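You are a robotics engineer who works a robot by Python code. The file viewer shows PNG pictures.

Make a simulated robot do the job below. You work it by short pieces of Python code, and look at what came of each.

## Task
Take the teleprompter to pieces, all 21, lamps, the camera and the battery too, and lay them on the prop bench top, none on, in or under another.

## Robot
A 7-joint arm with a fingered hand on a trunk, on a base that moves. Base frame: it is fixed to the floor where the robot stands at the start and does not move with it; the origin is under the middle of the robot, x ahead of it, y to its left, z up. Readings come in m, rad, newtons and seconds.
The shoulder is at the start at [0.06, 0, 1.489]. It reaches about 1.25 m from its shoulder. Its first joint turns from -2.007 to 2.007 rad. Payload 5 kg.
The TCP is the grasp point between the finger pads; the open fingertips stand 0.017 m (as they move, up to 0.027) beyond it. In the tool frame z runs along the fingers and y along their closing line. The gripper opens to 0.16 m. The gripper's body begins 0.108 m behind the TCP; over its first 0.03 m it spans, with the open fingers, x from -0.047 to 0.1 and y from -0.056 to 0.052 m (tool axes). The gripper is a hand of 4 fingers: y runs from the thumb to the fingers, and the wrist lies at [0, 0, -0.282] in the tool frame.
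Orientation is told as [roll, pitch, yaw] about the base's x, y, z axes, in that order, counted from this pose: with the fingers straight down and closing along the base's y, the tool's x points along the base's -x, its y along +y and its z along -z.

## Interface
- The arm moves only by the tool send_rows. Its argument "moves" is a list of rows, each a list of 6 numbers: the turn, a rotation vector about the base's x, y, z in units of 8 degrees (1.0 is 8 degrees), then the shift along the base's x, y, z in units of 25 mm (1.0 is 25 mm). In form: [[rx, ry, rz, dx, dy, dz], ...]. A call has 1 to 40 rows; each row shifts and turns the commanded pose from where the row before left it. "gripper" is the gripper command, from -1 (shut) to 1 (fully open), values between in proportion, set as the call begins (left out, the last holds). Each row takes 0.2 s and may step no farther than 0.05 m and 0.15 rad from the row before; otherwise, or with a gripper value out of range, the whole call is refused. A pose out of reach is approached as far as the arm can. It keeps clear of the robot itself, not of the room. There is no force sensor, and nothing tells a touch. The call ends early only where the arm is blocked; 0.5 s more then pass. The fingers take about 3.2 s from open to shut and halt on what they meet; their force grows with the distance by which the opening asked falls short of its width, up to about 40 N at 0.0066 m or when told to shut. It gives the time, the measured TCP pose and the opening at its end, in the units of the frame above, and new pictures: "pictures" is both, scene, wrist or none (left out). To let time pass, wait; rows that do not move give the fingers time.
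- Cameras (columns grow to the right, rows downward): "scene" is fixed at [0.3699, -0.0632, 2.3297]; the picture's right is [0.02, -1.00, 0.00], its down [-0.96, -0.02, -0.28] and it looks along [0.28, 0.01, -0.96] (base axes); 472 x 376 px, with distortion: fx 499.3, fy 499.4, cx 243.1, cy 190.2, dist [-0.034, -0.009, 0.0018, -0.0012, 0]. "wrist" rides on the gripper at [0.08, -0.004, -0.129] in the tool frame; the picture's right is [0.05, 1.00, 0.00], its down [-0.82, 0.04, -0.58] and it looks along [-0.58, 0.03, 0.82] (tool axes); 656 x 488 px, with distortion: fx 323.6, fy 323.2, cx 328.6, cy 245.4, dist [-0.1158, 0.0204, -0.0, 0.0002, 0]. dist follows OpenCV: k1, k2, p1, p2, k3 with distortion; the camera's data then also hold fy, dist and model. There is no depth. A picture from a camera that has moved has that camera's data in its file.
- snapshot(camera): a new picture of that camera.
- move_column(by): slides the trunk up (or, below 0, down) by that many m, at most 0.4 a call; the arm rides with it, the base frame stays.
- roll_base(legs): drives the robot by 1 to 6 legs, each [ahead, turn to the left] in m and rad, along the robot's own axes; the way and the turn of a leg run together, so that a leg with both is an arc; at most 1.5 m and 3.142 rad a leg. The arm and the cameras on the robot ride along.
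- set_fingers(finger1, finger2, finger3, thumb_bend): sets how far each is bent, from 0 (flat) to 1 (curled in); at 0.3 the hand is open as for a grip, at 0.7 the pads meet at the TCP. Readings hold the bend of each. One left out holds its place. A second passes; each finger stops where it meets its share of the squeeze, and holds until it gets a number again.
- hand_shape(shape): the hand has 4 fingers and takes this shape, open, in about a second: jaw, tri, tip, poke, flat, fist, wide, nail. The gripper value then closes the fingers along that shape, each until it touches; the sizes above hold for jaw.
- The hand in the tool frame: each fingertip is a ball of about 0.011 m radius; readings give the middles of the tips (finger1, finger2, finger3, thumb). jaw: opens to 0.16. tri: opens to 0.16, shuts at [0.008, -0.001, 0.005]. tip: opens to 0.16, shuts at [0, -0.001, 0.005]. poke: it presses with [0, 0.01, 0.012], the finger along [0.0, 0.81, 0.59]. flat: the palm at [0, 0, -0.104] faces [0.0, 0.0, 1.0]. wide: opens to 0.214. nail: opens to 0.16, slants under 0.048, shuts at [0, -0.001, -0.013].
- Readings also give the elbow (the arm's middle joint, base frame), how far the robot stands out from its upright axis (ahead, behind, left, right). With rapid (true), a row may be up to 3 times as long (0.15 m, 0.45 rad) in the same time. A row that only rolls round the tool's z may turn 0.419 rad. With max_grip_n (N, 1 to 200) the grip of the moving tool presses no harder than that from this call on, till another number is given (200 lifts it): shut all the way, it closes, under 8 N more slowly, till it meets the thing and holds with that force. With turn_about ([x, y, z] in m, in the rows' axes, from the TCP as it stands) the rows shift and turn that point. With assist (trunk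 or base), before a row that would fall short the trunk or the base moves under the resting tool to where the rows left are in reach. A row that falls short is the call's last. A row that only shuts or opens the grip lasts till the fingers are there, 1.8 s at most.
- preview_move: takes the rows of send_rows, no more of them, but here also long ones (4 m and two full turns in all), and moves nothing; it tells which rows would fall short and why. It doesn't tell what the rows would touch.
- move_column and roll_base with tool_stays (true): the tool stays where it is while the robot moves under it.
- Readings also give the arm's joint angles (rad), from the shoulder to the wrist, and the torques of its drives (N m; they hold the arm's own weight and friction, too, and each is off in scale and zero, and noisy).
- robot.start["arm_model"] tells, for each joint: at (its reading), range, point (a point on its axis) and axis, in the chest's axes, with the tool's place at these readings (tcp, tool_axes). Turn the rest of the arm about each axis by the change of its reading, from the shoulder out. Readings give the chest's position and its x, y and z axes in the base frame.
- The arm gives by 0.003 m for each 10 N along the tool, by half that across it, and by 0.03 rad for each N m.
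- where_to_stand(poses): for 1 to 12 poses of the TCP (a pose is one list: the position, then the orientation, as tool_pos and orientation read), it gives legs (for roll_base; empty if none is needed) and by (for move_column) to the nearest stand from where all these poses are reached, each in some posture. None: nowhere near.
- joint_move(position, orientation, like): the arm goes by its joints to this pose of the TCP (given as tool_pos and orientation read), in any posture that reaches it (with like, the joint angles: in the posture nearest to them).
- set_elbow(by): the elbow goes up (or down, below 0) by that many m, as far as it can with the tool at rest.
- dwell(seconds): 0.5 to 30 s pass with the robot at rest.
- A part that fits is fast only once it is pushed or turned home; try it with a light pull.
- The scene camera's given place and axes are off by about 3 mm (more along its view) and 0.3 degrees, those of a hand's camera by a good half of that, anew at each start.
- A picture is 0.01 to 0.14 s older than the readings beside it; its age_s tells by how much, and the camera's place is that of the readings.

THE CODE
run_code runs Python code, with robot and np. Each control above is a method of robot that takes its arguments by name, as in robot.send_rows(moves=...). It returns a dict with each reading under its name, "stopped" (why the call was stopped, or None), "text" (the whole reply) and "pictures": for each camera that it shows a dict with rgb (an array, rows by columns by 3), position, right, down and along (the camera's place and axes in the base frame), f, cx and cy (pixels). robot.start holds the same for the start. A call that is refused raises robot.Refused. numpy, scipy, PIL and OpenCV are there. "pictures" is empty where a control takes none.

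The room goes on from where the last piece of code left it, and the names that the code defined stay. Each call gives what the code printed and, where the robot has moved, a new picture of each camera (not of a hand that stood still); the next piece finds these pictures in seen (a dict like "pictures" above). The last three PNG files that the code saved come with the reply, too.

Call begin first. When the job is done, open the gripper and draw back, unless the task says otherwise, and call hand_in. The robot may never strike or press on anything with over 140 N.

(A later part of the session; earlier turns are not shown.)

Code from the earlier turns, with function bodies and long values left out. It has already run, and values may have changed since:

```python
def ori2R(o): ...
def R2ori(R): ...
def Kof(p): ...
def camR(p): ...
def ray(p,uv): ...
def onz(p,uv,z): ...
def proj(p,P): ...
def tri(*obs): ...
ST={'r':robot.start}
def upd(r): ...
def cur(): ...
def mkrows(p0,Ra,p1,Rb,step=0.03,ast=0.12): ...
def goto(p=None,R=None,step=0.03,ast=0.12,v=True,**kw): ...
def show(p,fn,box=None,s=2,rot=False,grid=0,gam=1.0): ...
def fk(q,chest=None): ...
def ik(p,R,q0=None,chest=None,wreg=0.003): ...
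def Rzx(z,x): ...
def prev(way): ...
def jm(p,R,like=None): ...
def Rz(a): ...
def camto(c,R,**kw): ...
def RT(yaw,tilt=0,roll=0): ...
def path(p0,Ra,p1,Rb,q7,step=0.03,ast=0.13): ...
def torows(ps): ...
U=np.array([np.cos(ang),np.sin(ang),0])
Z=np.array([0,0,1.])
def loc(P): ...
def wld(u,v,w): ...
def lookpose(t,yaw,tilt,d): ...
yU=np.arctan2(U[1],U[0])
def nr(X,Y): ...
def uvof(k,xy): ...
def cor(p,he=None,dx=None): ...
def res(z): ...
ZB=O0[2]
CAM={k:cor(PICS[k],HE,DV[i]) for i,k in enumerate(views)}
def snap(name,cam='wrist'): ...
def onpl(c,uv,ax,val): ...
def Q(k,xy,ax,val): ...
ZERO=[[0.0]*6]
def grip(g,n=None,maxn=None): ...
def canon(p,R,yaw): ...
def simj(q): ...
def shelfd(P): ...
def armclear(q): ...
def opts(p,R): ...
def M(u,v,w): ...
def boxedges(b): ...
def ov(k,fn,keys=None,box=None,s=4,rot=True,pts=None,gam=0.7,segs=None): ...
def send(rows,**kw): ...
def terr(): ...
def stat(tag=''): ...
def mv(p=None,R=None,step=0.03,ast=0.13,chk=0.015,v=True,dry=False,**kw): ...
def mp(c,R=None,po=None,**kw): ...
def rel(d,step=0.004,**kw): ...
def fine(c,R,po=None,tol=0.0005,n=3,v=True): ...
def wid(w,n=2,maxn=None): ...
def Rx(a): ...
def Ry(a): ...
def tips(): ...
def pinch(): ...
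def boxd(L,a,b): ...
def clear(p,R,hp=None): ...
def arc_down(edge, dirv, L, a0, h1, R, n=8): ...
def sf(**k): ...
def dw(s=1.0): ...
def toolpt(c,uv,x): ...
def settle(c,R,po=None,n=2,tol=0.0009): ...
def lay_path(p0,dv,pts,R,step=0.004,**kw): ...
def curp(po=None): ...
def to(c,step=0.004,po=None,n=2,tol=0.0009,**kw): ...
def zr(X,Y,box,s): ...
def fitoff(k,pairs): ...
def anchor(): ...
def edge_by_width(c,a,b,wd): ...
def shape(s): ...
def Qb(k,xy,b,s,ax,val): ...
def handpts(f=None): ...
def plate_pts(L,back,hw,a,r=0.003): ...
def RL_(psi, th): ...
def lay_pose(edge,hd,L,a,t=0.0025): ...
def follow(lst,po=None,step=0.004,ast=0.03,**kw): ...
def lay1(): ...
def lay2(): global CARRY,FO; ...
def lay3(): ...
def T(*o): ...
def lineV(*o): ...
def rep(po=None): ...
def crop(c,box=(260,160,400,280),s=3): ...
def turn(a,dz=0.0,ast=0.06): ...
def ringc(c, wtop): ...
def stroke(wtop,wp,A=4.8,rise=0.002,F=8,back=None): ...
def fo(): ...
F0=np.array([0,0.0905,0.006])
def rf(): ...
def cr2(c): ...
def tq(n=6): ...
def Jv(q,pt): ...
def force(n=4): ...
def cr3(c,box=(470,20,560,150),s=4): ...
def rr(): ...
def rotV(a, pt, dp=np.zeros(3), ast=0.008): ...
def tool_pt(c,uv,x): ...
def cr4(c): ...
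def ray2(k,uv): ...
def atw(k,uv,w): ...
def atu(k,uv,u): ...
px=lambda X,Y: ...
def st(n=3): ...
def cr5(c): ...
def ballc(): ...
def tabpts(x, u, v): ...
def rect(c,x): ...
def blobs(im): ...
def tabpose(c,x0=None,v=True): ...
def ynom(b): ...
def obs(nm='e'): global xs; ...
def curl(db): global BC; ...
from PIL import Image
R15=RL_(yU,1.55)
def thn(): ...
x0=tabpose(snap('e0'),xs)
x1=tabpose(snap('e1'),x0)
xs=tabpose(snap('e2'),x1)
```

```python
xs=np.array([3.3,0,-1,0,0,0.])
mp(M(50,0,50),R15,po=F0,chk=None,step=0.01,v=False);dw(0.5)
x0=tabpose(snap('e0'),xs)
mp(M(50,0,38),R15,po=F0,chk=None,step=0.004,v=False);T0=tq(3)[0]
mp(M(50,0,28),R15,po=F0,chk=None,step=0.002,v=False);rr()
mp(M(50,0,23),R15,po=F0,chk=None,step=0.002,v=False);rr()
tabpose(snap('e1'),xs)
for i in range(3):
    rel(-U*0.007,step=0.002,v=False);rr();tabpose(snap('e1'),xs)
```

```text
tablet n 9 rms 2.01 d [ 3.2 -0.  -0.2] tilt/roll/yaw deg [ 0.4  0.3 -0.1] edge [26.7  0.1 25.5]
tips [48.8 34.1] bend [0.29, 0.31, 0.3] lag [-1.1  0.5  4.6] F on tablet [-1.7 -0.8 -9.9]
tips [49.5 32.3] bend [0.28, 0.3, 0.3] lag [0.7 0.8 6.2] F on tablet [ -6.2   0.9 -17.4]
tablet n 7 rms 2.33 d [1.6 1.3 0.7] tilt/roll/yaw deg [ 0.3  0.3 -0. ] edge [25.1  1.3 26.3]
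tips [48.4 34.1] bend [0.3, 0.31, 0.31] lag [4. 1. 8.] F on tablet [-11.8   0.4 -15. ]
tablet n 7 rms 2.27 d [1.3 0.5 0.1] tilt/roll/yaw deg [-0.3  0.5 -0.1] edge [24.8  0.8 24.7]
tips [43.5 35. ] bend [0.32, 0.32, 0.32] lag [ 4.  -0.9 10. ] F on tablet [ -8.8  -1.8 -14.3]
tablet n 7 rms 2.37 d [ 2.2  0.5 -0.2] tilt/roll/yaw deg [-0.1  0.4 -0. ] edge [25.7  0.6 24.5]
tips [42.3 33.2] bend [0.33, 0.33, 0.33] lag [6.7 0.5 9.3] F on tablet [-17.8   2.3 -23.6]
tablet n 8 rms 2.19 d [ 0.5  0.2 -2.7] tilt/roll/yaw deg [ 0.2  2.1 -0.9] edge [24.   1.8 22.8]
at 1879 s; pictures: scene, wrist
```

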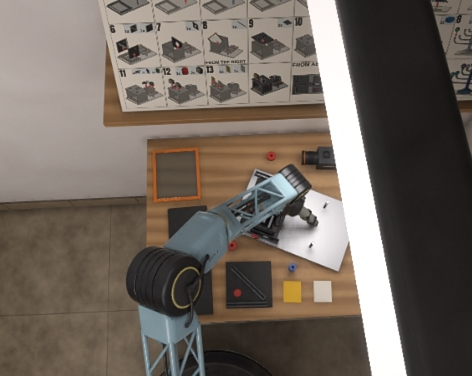

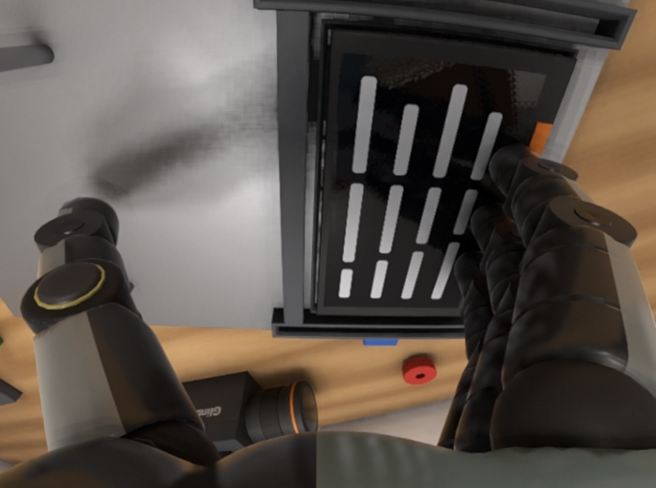

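```python
rel(Z*0.006+U*0.003,step=0.002,v=False);rel(Z*0.012+U*0.003,step=0.003,v=False);anchor()
mp(M(10,0,50),R15,po=F0,chk=None,step=0.01,v=False);dw(0.5)
xs=tabpose(snap('e0'),xs)
sf(thumb_bend=0.65);dw(1.0);print(tips(),ST['r']['fingertips'])
c=snap('e1')
Image.fromarray(c['rgb']).resize((1968,1464),Image.LANCZOS).save('w.png')
a=np.clip((CAM['e0']['rgb'][0:340,200:580]/255.)**0.55*255,0,255).astype(np.uint8)
Image.fromarray(a).resize((1520,1360),Image.LANCZOS).save('w0.png')
```

```text
tablet n 11 rms 1.83 d [ 2.4  1.8 -1.2] tilt/roll/yaw deg [-0.1  0.5 -0. ] edge [25.9  1.9 23.6]
sf {'thumb_bend': 0.65} w 0.1543 [0.32, 0.32, 0.32, 0.3] [[0.03, 0.0851, 0.0088], [-0.0001, 0.0855, 0.0082], [-0.0295, 0.0845, 0.0079], [0.0002, -0.0816, 0.0091]]
[[ 14.8 -32.5  48.4]
 [ 14.2  -2.4  48.9]
 [ 14.9  27.   49.2]
 [159.4  -0.9  46.4]] [[0.03, 0.0851, 0.0088], [-0.0001, 0.0855, 0.0082], [-0.0295, 0.0845, 0.0079], [-0.0004, -0.0596, 0.0139]]
at 1886 s; pictures: scene, wrist, w.png, w0.png
```

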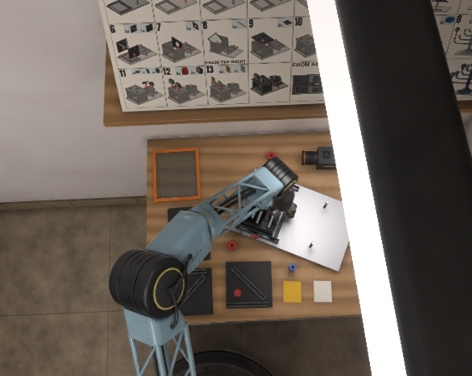

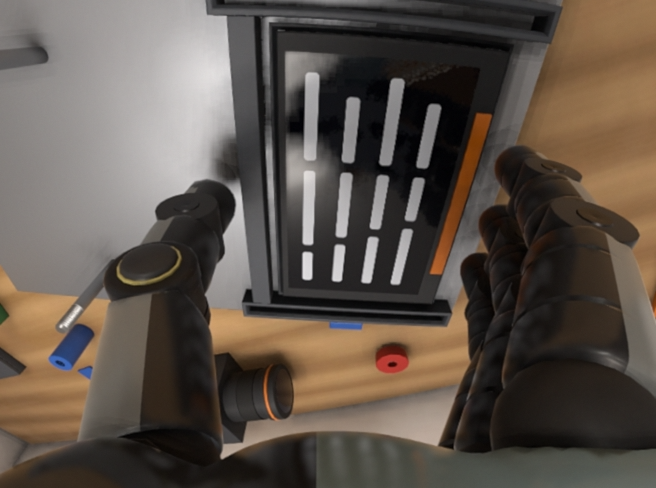

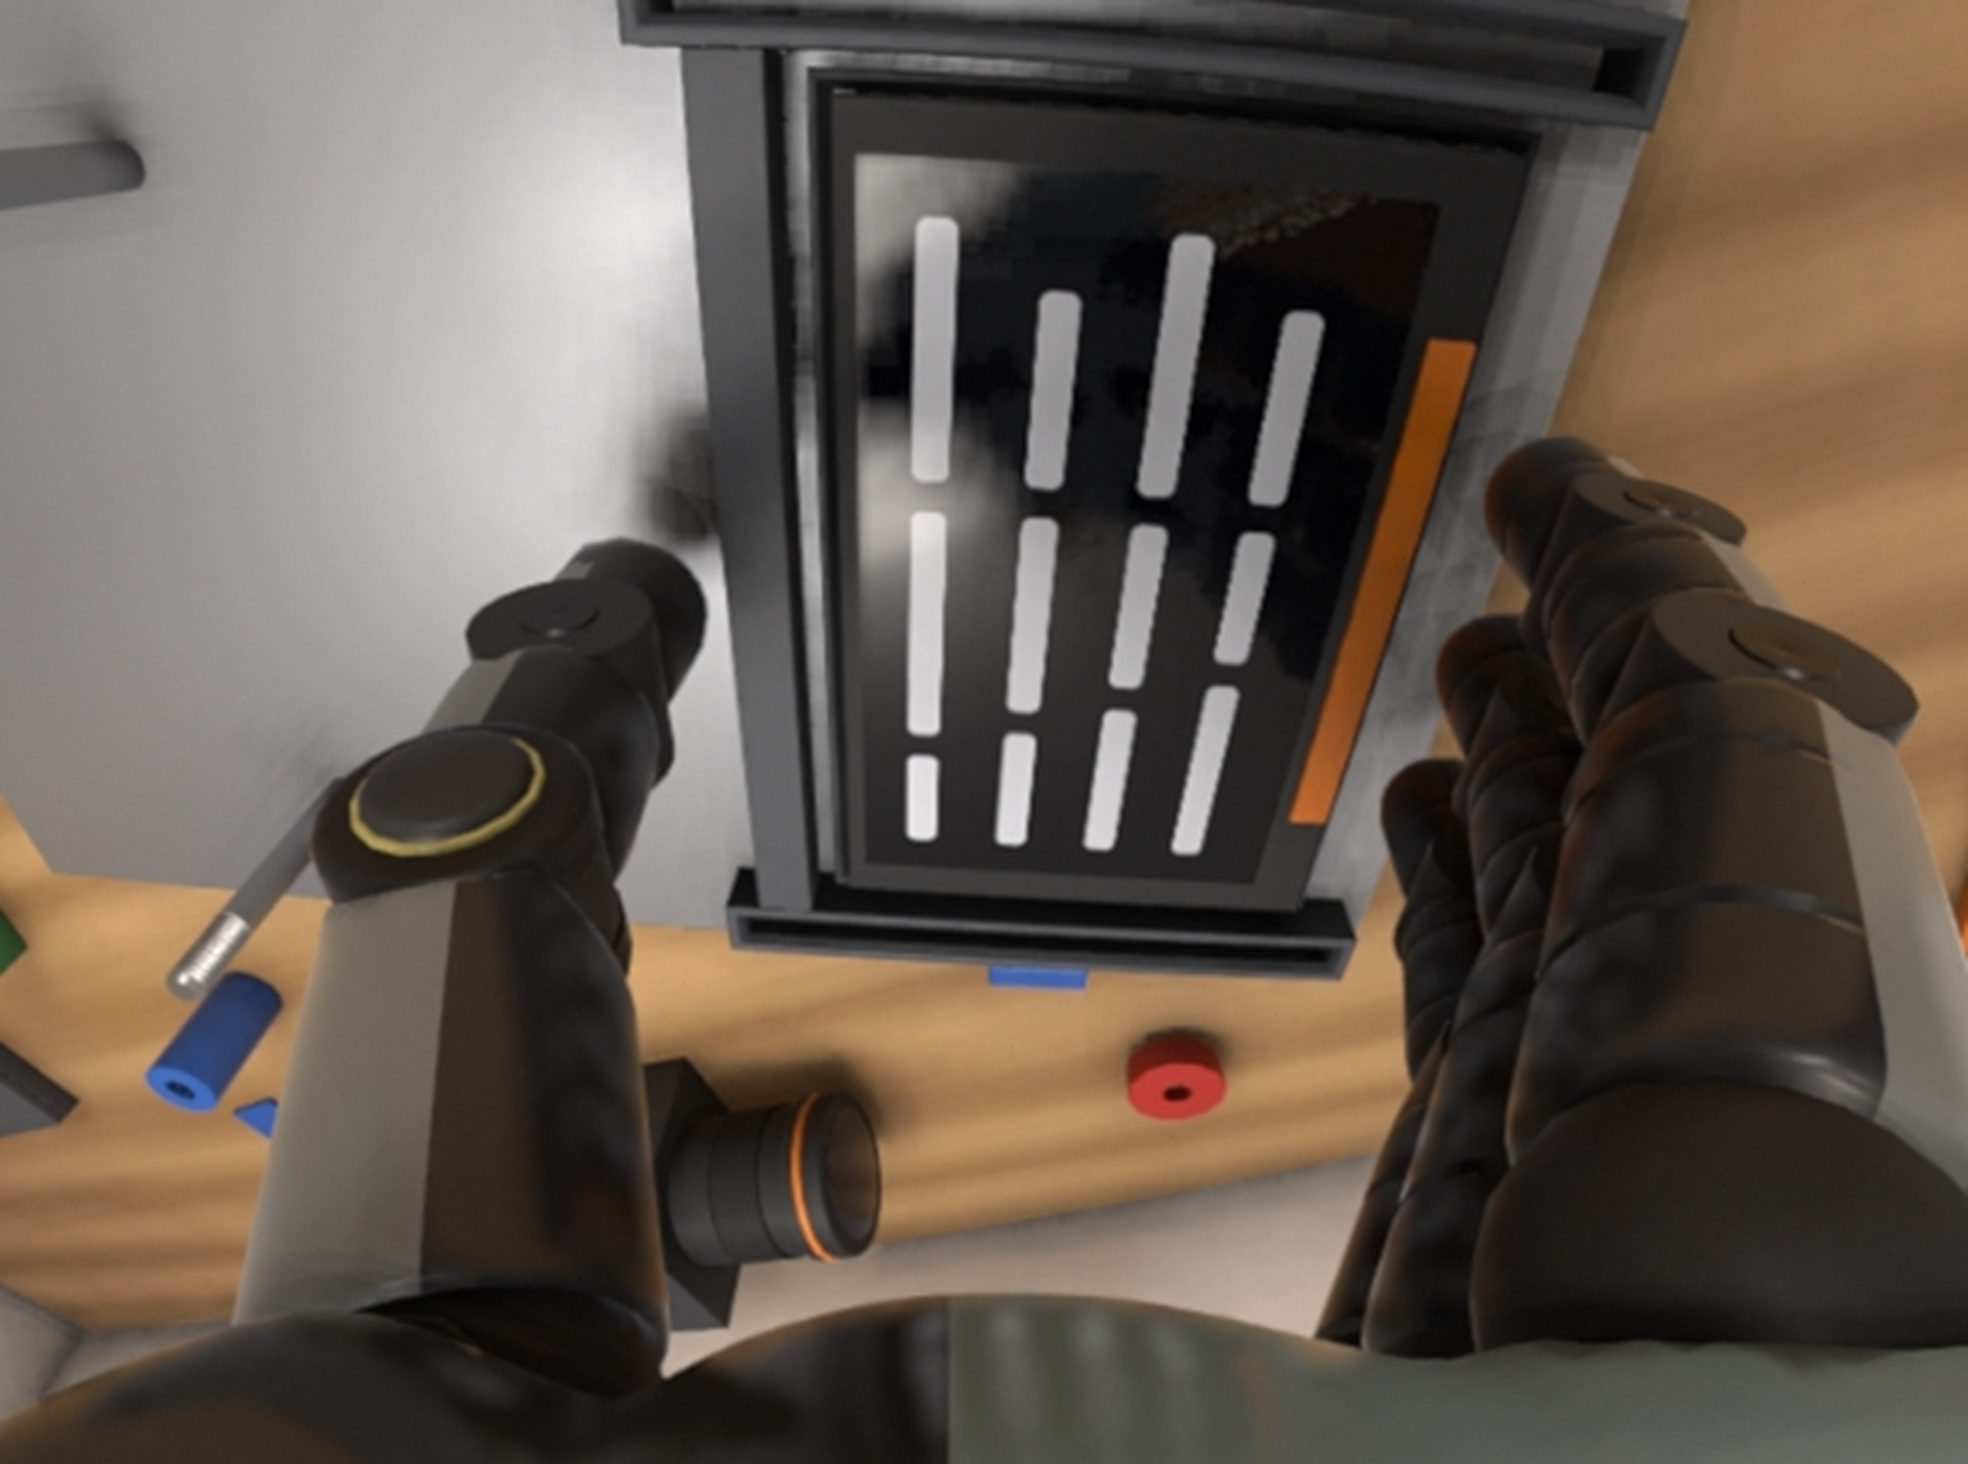

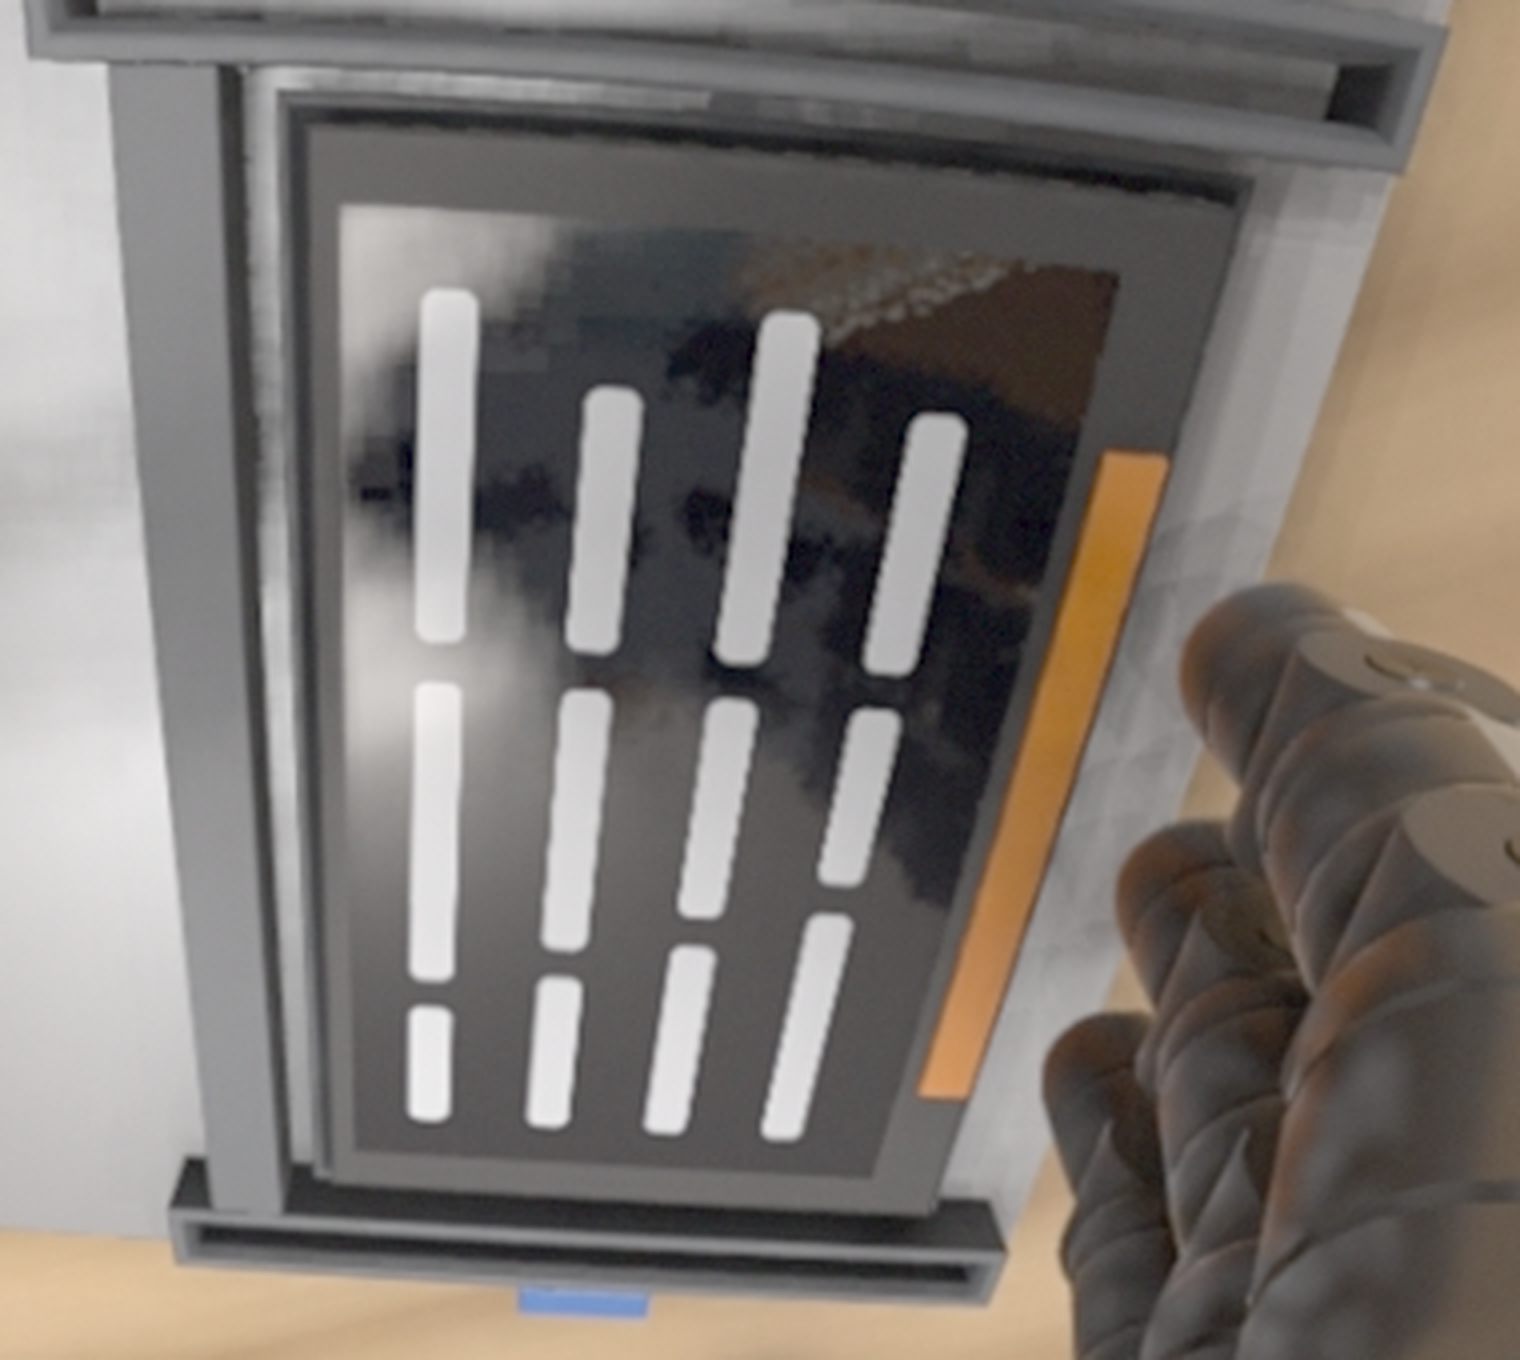

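```python
for i in range(3):
    dw(1.0);print(ST['r']['bend'],ST['r']['fingertips'][3])
c=snap('e1')
c0=CAM['e0']
def L2(c,px,w): return np.round(loc(onz(c,px,ZB+w/1000))*1000,1)
f=lambda x,y:(200+(x+0.5)/4-0.5,(y+0.5)/4-0.5)
for nm,p,w in [('sill top +u',(118,200),28),('sill top -u',(224,200),28),('sill foot',(246,200),14),('rim outer',(279,200),20.2),('rim inner',(291,200),20.2),('tab +u',(311,200),25),('tab -u corner',(1233,210),25),('rim -u outer',(1253,182),20.2),('base edge',(1375,240),14)]:
    print(nm,L2(c0,f(*p),w))
Image.fromarray(np.clip((c['rgb'][100:340,160:460]/255.)**0.55*255,0,255).astype(np.uint8)).resize((1500,1200),Image.LANCZOS).save('w.png')
```

```text
[0.32, 0.32, 0.32, 0.34] [-0.0002, -0.0526, 0.014]
[0.32, 0.32, 0.32, 0.35] [0.0005, -0.0486, 0.014]
[0.32, 0.32, 0.32, 0.38] [-0.0001, -0.038, 0.0106]
sill top +u [148.2 -69.8  28. ]
sill top -u [136.4 -70.1  28. ]
sill foot [136.9 -69.3  14. ]
rim outer [131.8 -69.8  20.2]
rim inner [130.4 -69.9  20.2]
tab +u [127.4 -70.3  25. ]
tab -u corner [ 24.6 -77.8  25. ]
rim -u outer [ 20.8 -80.9  20.2]
base edge [  0.3 -76.7  14. ]
at 1889 s; pictures: scene, wrist, w.png
```

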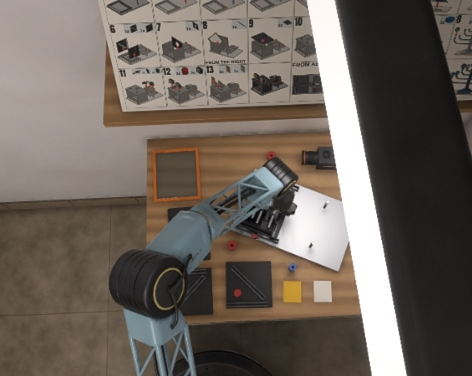

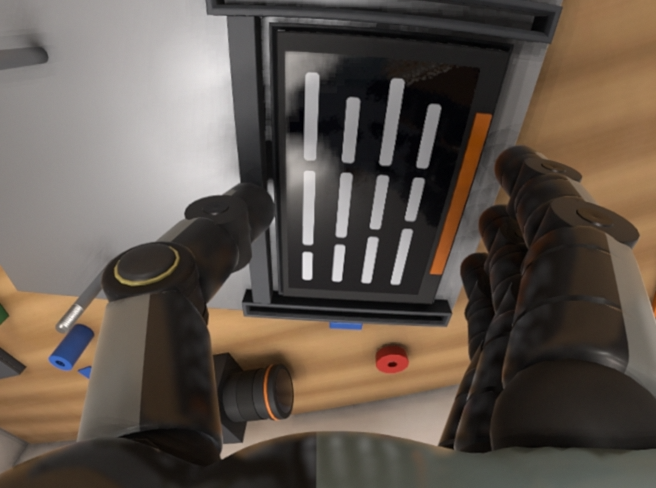

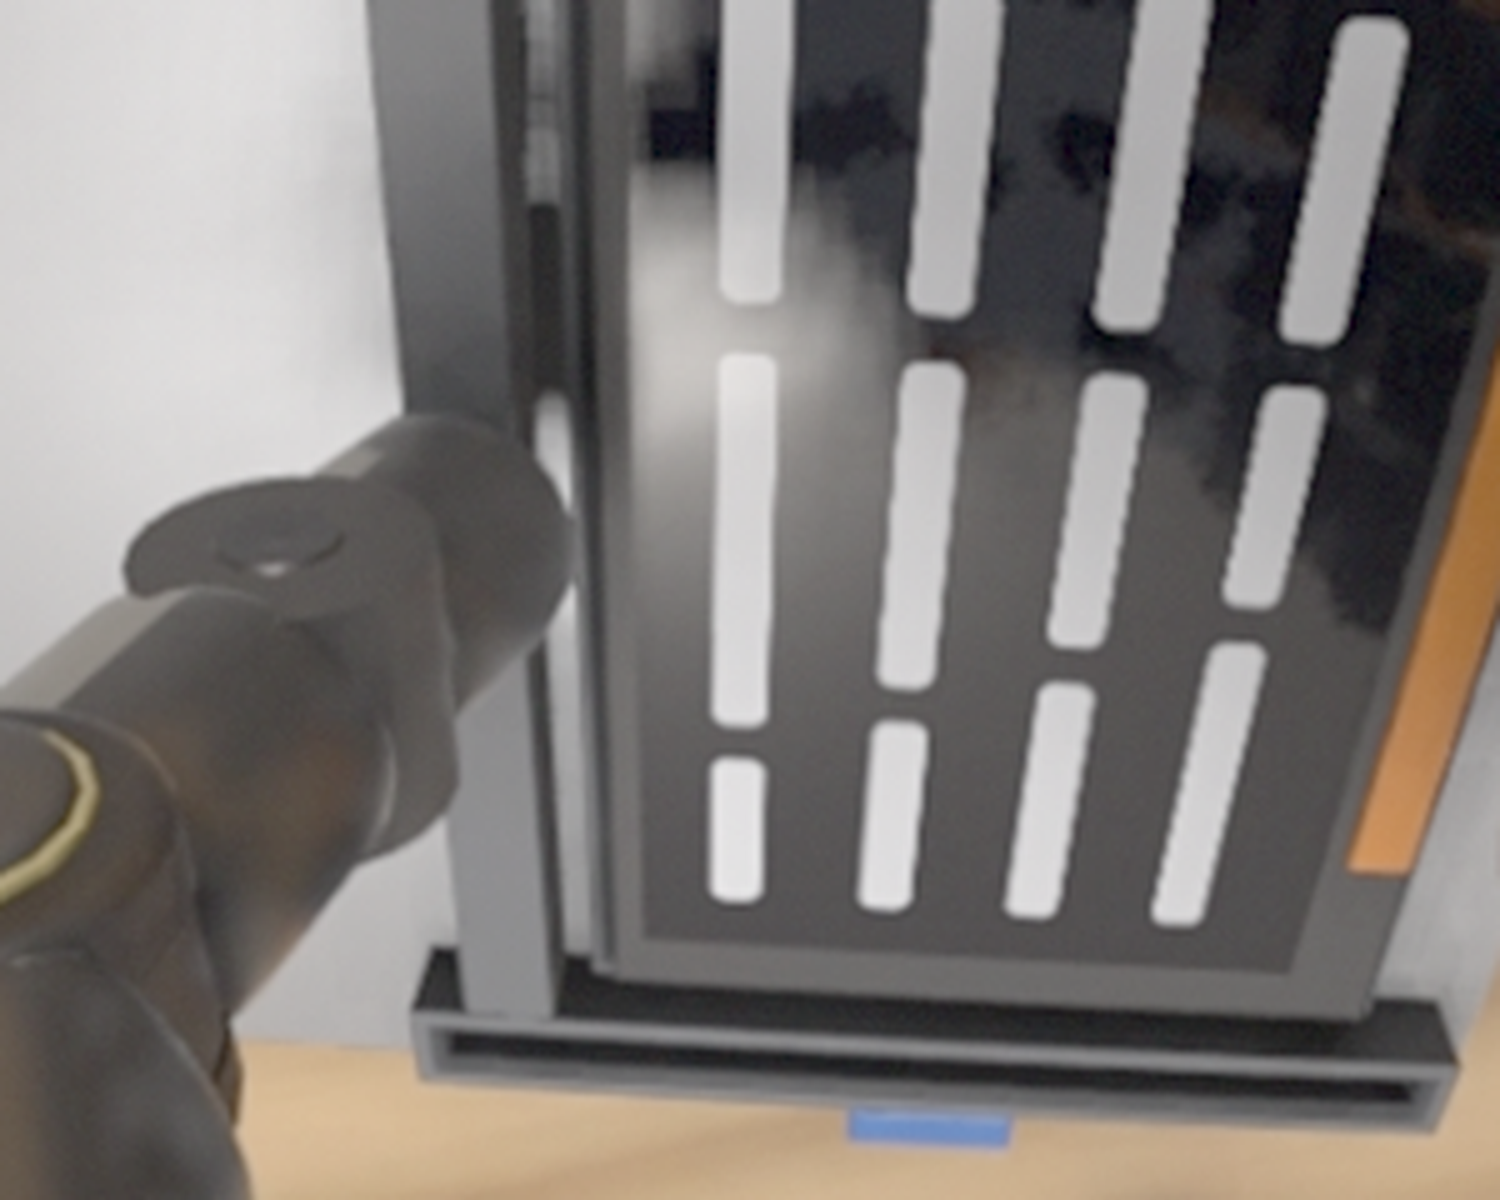

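```python
anchor();rel(Z*0.02,step=0.01,v=False)
for i in range(3):
    dw(1.0);print(ST['r']['bend'],ST['r']['fingertips'][3])
c=snap('e1');print(ST['r']['text'][:400])
upd(robot.send_rows(moves=ZERO,max_grip_n=40))
sf(finger1=0.3,finger2=0.3,finger3=0.3,thumb_bend=0.3);dw(1.0);print(ST['r']['bend'],ST['r']['fingertips'])
sf(thumb_bend=0.65)
for i in range(3):
    dw(0.7);print(ST['r']['bend'],ST['r']['fingertips'][3])
c2=snap('e2')
Image.fromarray(np.clip((np.hstack([c['rgb'][100:400,60:420],c2['rgb'][100:400,60:420]])/255.)**0.55*255,0,255).astype(np.uint8)).resize((1920,800),Image.LANCZOS).save('w.png')
```

```text
[0.32, 0.32, 0.32, 0.65] [0.0002, -0.0229, 0.0041]
[0.32, 0.32, 0.32, 0.65] [-0.0003, -0.0198, 0.0019]
[0.32, 0.32, 0.32, 0.65] [-0.0003, -0.0198, 0.0019]
clock: 1893.3
tool_pos: [0.7541, -0.1527, 0.857]
orientation: [-0.022, 0.001, -0.353]
gripper_width: 0.0939
shape: fingers
bend: [0.32, 0.32, 0.32, 0.65]
fingertips: [[0.03, 0.0851, 0.0088], [-0.0001, 0.0855, 0.0082], [-0.0295, 0.0845, 0.0079], [-0.0003, -0.0198, 0.0019]]
joint angles: [-0.119, 0.866, -0.796, 1.634, 0.702, 0.953, -1.99]
joint torques: [2.45, -38.09, -20.83, -16.39, 0.09, 0.37, -0.
sf {'finger1': 0.3, 'finger2': 0.3, 'finger3': 0.3, 'thumb_bend': 0.3} w 0.1628 [0.3, 0.3, 0.3, 0.31] [[0.0306, 0.0905, 0.0061], [-0.0001, 0.09, 0.0057], [-0.0295, 0.0892, 0.0069], [0.0003, -0.085, 0.0065]]
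[0.3, 0.3, 0.3, 0.3] [[0.0306, 0.0905, 0.0061], [-0.0001, 0.09, 0.0057], [-0.0295, 0.0892, 0.0069], [0.0002, -0.0934, 0.0035]]
sf {'thumb_bend': 0.65} w 0.1215 [0.3, 0.3, 0.3, 0.35] [[0.0306, 0.0905, 0.0061], [-0.0001, 0.09, 0.0057], [-0.0295, 0.0892, 0.0069], [0.0002, -0.0428, 0.0135]]
[0.3, 0.3, 0.3, 0.41] [-0.0001, -0.0258, 0.0059]
[0.3, 0.3, 0.3, 0.65] [0.0, -0.0205, 0.0028]
[0.3, 0.3, 0.3, 0.65] [0.0, -0.0205, 0.0028]
at 1899 s; pictures: scene, wrist, w.png
```

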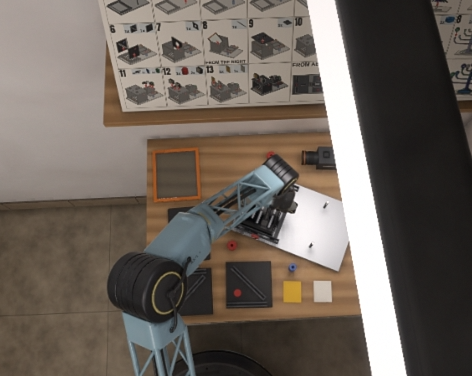

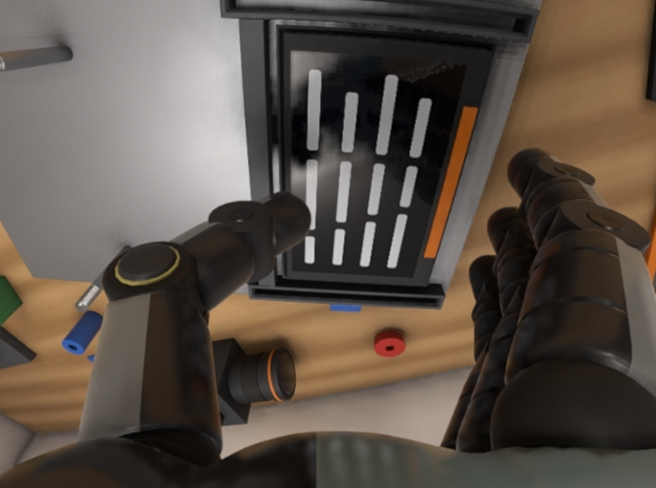

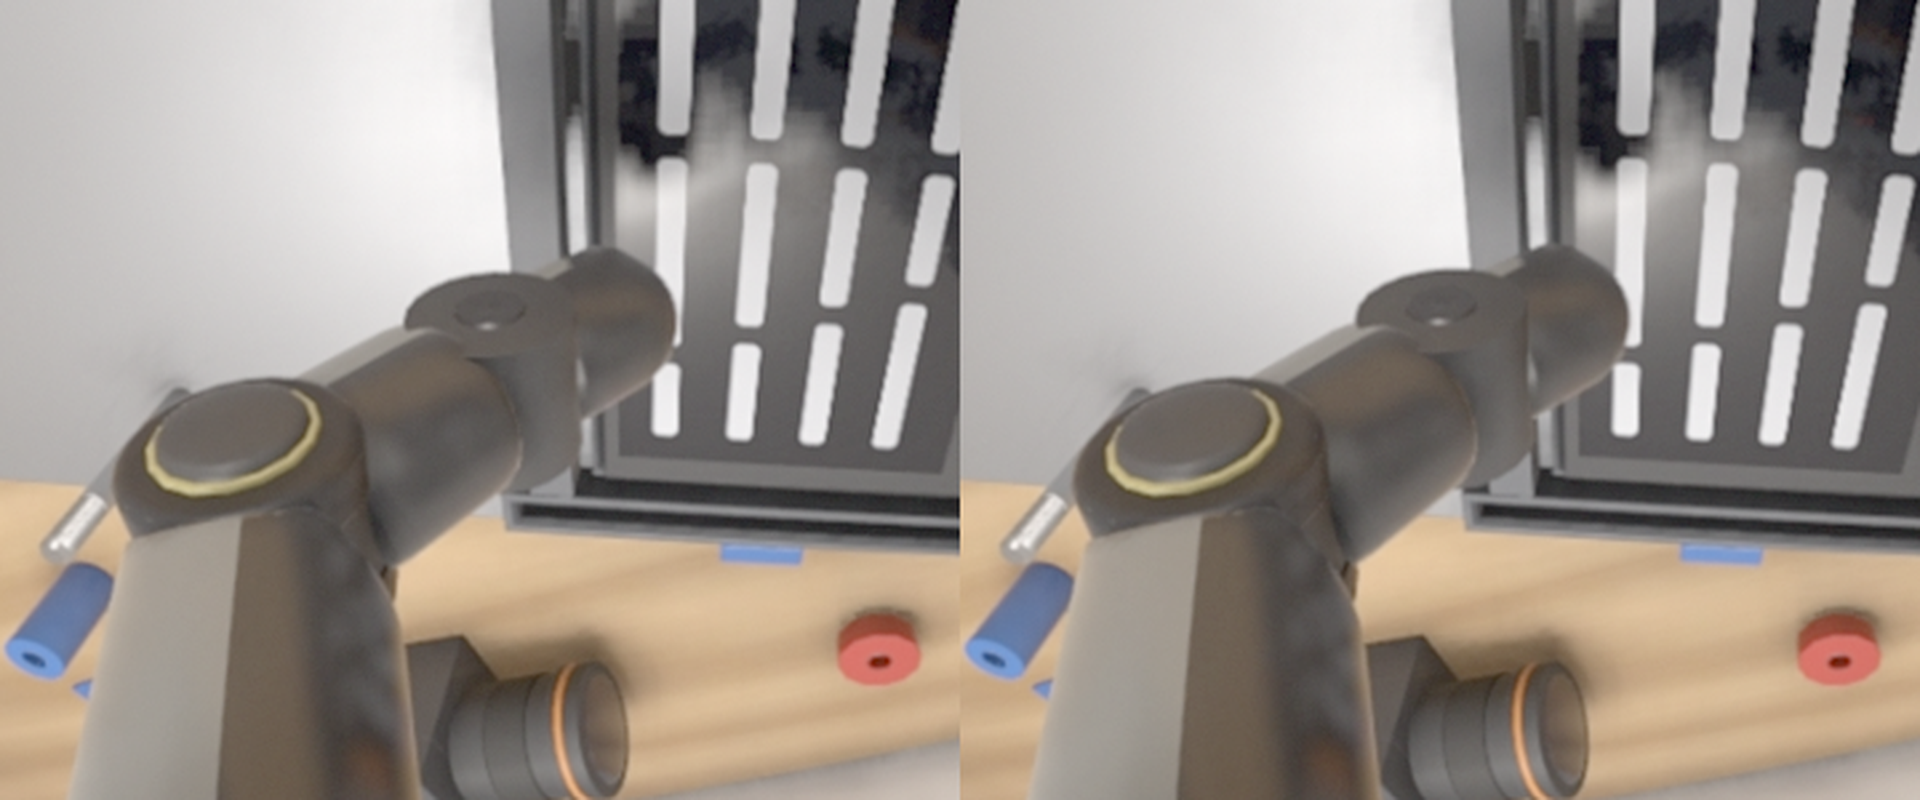

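```python
sf(thumb_bend=0.55);dw(2.0);FT=np.array(ST['r']['fingertips'][3]);print(FT,ST['r']['bend'])
def tt(F=True):
    t=tips();s='thumb %s fing %s bend %s ftip %s ttip %s'%(t[3][[0,2]],np.round(t[:3][:,[0,2]].mean(0),1),ST['r']['bend'],np.round(fo()[1:]*1000,1),np.round(np.array(ST['r']['fingertips'][3][1:])*1000,1))
    print(s,'F',force(3) if F else '')
Rh=RL_(yU,1.52);anchor()
mp(M(131,0,50),Rh,po=FT,chk=None,step=0.01,v=False);dw(0.5);tt(False)
mp(M(131,0,44),Rh,po=FT,chk=None,step=0.003,v=False);T0=tq(4)[0];tt(False)
for w in (41,39,37):
    mp(M(131,0,w),Rh,po=FT,chk=None,step=0.002,v=False);tt()
c=snap('e1');xs=tabpose(c,xs)
Image.fromarray(np.clip((c['rgb'][100:340,160:460]/255.)**0.55*255,0,255).astype(np.uint8)).resize((1500,1200),Image.LANCZOS).save('w.png')
```

```text
sf {'thumb_bend': 0.55} w 0.1185 [0.3, 0.3, 0.3, 0.46] [[0.0306, 0.0905, 0.0061], [-0.0001, 0.09, 0.0057], [-0.0295, 0.0892, 0.0069], [0.0008, -0.0403, 0.003]]
[ 0.0008 -0.0403  0.003 ] [0.3, 0.3, 0.3, 0.46]
thumb [130.   51.4] fing [ 0.1 41.7] bend [0.3, 0.3, 0.3, 0.46] ftip [89.9  6.2] ttip [-40.3   3. ] F 
thumb [129.3  46.1] fing [-0.5 36.4] bend [0.3, 0.3, 0.3, 0.46] ftip [89.9  6.2] ttip [-40.3   3. ] F 
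thumb [129.1  43.1] fing [-0.8 33.4] bend [0.3, 0.3, 0.3, 0.46] ftip [89.9  6.2] ttip [-40.3   3. ] F [-0.1  0.2  0.6]
thumb [130.8  40.9] fing [ 0.9 31.2] bend [0.3, 0.3, 0.3, 0.46] ftip [89.9  6.2] ttip [-40.3   3. ] F [0.4 0.1 1.6]
thumb [128.8  39. ] fing [-1.1 29.3] bend [0.3, 0.3, 0.3, 0.46] ftip [89.9  6.2] ttip [-40.3   3. ] F [0.  0.2 1.7]
tablet n 11 rms 1.96 d [ 2.2  0.3 -1.5] tilt/roll/yaw deg [0.3 0.5 0.1] edge [25.7  0.2 24. ]
at 1913 s; pictures: scene, wrist, w.png
```

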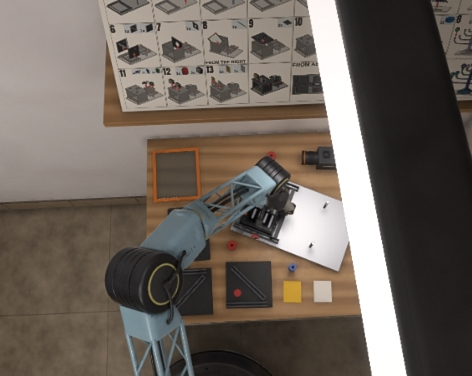

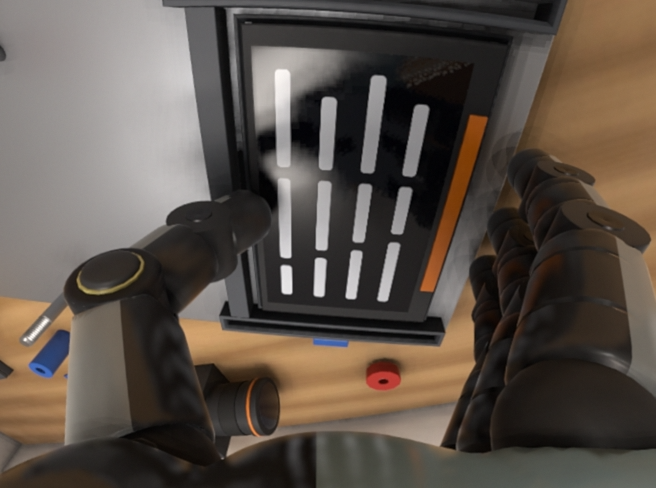

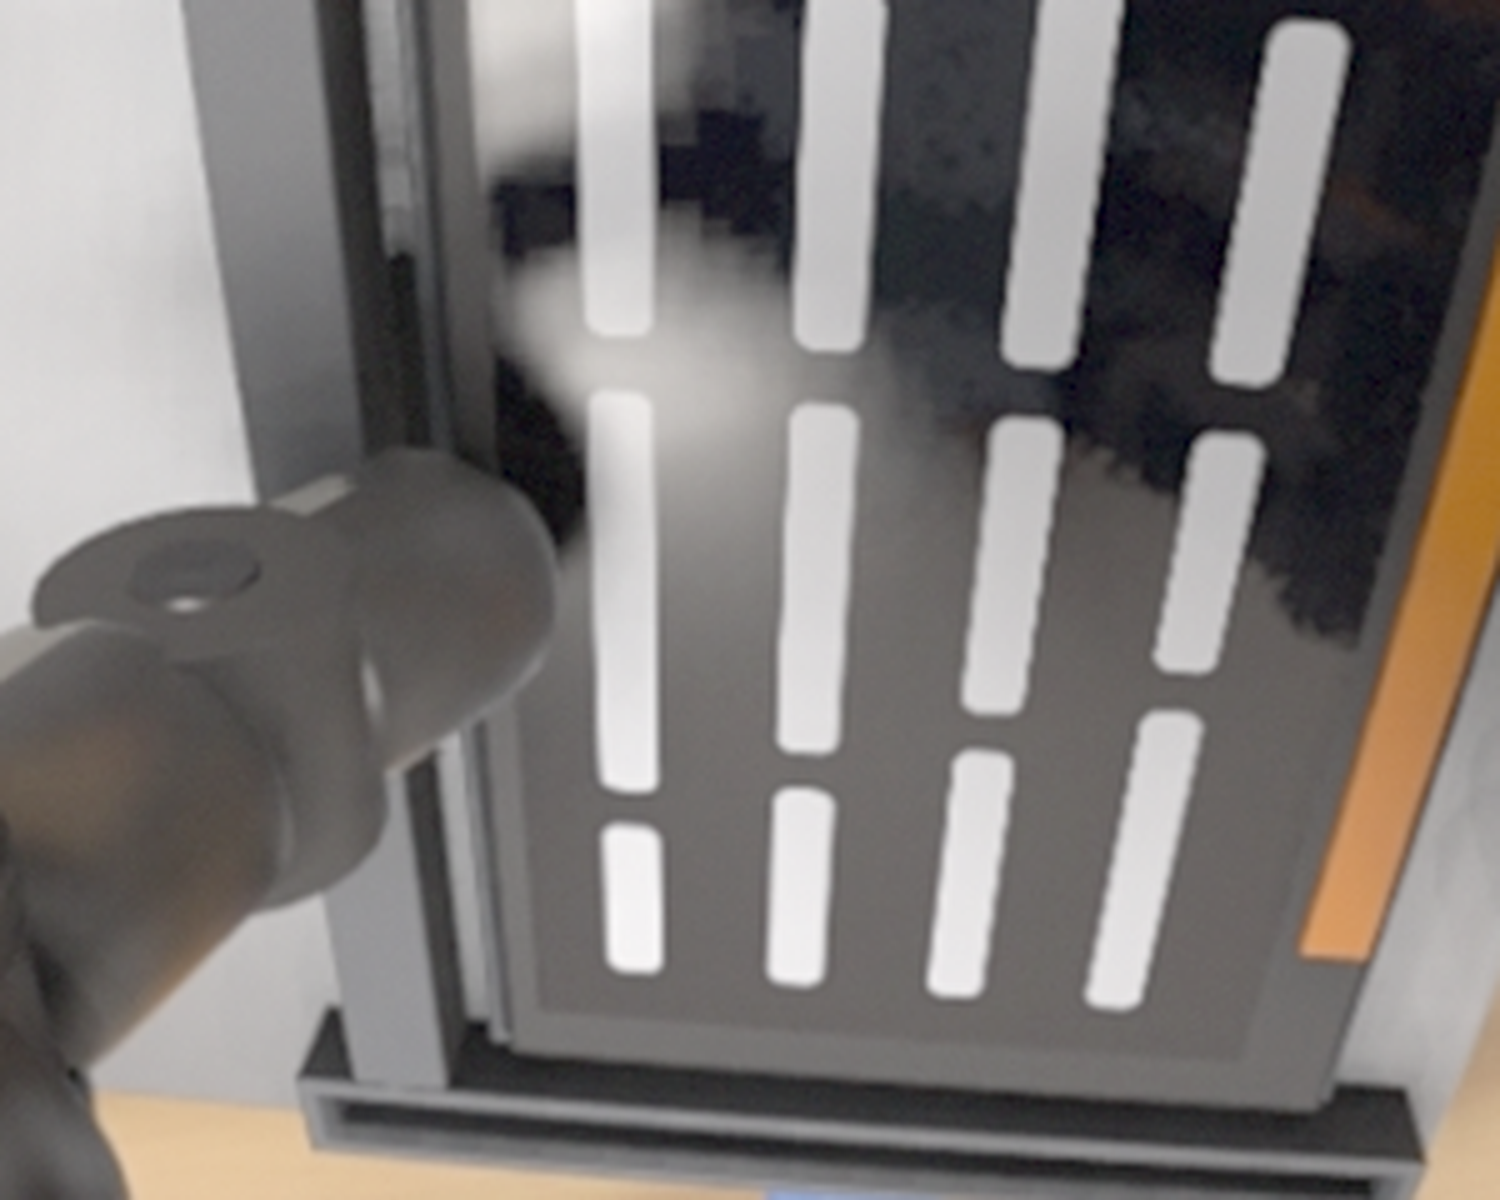

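```python
for w in (35,33,31,29):
    mp(M(132,0,w),Rh,po=FT,chk=None,step=0.002,v=False);tt(False);f=force(3);print(f)
    if f[2]<-7: break
c=snap('e1');xs=tabpose(c,xs)
Image.fromarray(np.clip((c['rgb'][100:340,160:460]/255.)**0.55*255,0,255).astype(np.uint8)).resize((1500,1200),Image.LANCZOS).save('w.png')
```

```text
thumb [129.5  40.1] fing [ 3. 27.] bend [0.3, 0.3, 0.3, 0.54] ftip [89.9  6.2] ttip [-37.1  -0.5] F 
[-2.2 -0.1  1.5]
thumb [128.2  38.2] fing [ 0.4 25.4] bend [0.3, 0.3, 0.3, 0.53] ftip [89.9  6.2] ttip [-38.4   0.1] F 
[-3.  -0.2 -1.5]
thumb [127.6  38.2] fing [-0.7 25.6] bend [0.3, 0.3, 0.3, 0.53] ftip [90.4  6. ] ttip [-38.4   0.1] F 
[-4.8  1.5 -4.8]
thumb [127.3  39.4] fing [-1.2 25.6] bend [0.3, 0.3, 0.3, 0.53] ftip [90.7  5.6] ttip [-38.3  -1.4] F 
[-6.1  1.8 -8.2]
tablet n 11 rms 2.06 d [ 2.6  0.5 -1.2] tilt/roll/yaw deg [ 0.2  0.6 -0.1] edge [26.1  0.6 24.2]
at 1923 s; pictures: scene, wrist, w.png
```

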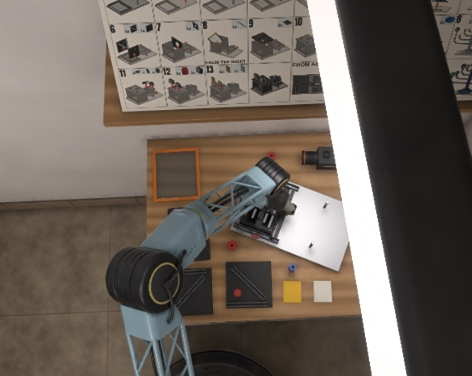

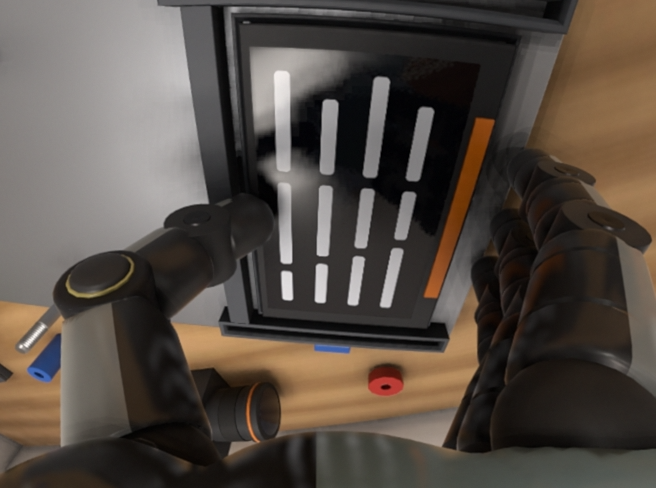

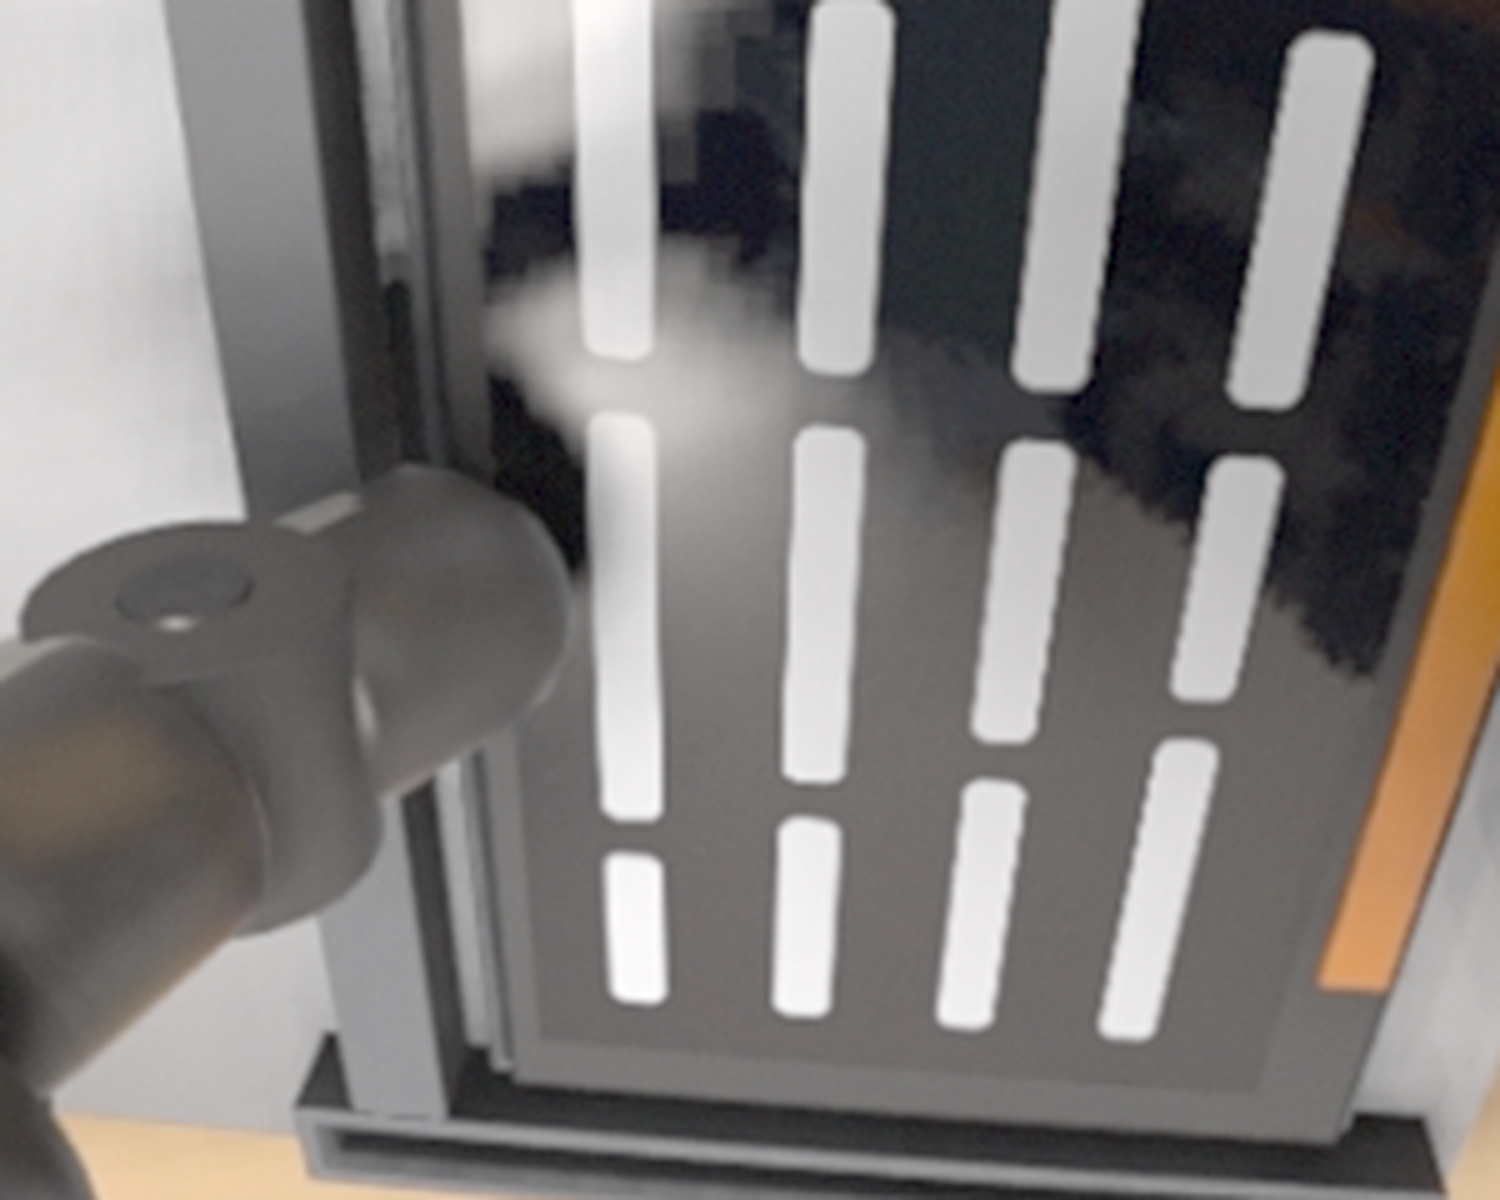

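```python
upd(robot.send_rows(moves=ZERO,max_grip_n=12))
sf(finger1=0.5,finger2=0.5,finger3=0.5,thumb_bend=0.7)
for i in range(5):
    dw(0.7);tt(False)
tt()
c=snap('e1');xs=tabpose(c,xs)
Image.fromarray(np.clip((c['rgb'][80:340,160:580]/255.)**0.55*255,0,255).astype(np.uint8)).resize((1680,1040),Image.LANCZOS).save('w.png')
```

```text
sf {'finger1': 0.5, 'finger2': 0.5, 'finger3': 0.5, 'thumb_bend': 0.7} w 0.1176 [0.3, 0.33, 0.34, 0.55] [[0.031, 0.0909, 0.0051], [-0.0007, 0.0843, 0.0083], [-0.0297, 0.0804, 0.0089], [-0.0003, -0.0378, 0.0019]]
thumb [126.4  38.4] fing [ 4.  25.6] bend [0.3, 0.33, 0.34, 0.55] ftip [85.2  7.4] ttip [-37.8   1.9] F 
thumb [126.4  38.4] fing [ 4.  25.7] bend [0.3, 0.33, 0.34, 0.55] ftip [85.2  7.4] ttip [-37.8   1.9] F 
thumb [126.4  38.4] fing [ 4.  25.6] bend [0.3, 0.33, 0.34, 0.55] ftip [85.2  7.4] ttip [-37.8   1.9] F 
thumb [126.4  38.4] fing [ 4.  25.6] bend [0.3, 0.33, 0.34, 0.55] ftip [85.2  7.4] ttip [-37.8   1.9] F 
thumb [126.4  38.4] fing [ 4.  25.6] bend [0.3, 0.33, 0.34, 0.55] ftip [85.2  7.4] ttip [-37.8   1.9] F 
thumb [126.4  38.4] fing [ 4.  25.6] bend [0.3, 0.33, 0.34, 0.55] ftip [85.2  7.4] ttip [-37.8   1.9] F [ -4.2   2.  -13.2]
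tablet n 12 rms 2.53 d [3.2 0.2 0.2] tilt/roll/yaw deg [-1.1 -0.3  0.1] edge [26.7  0.1 23.1]
at 1930 s; pictures: scene, wrist, w.png
```

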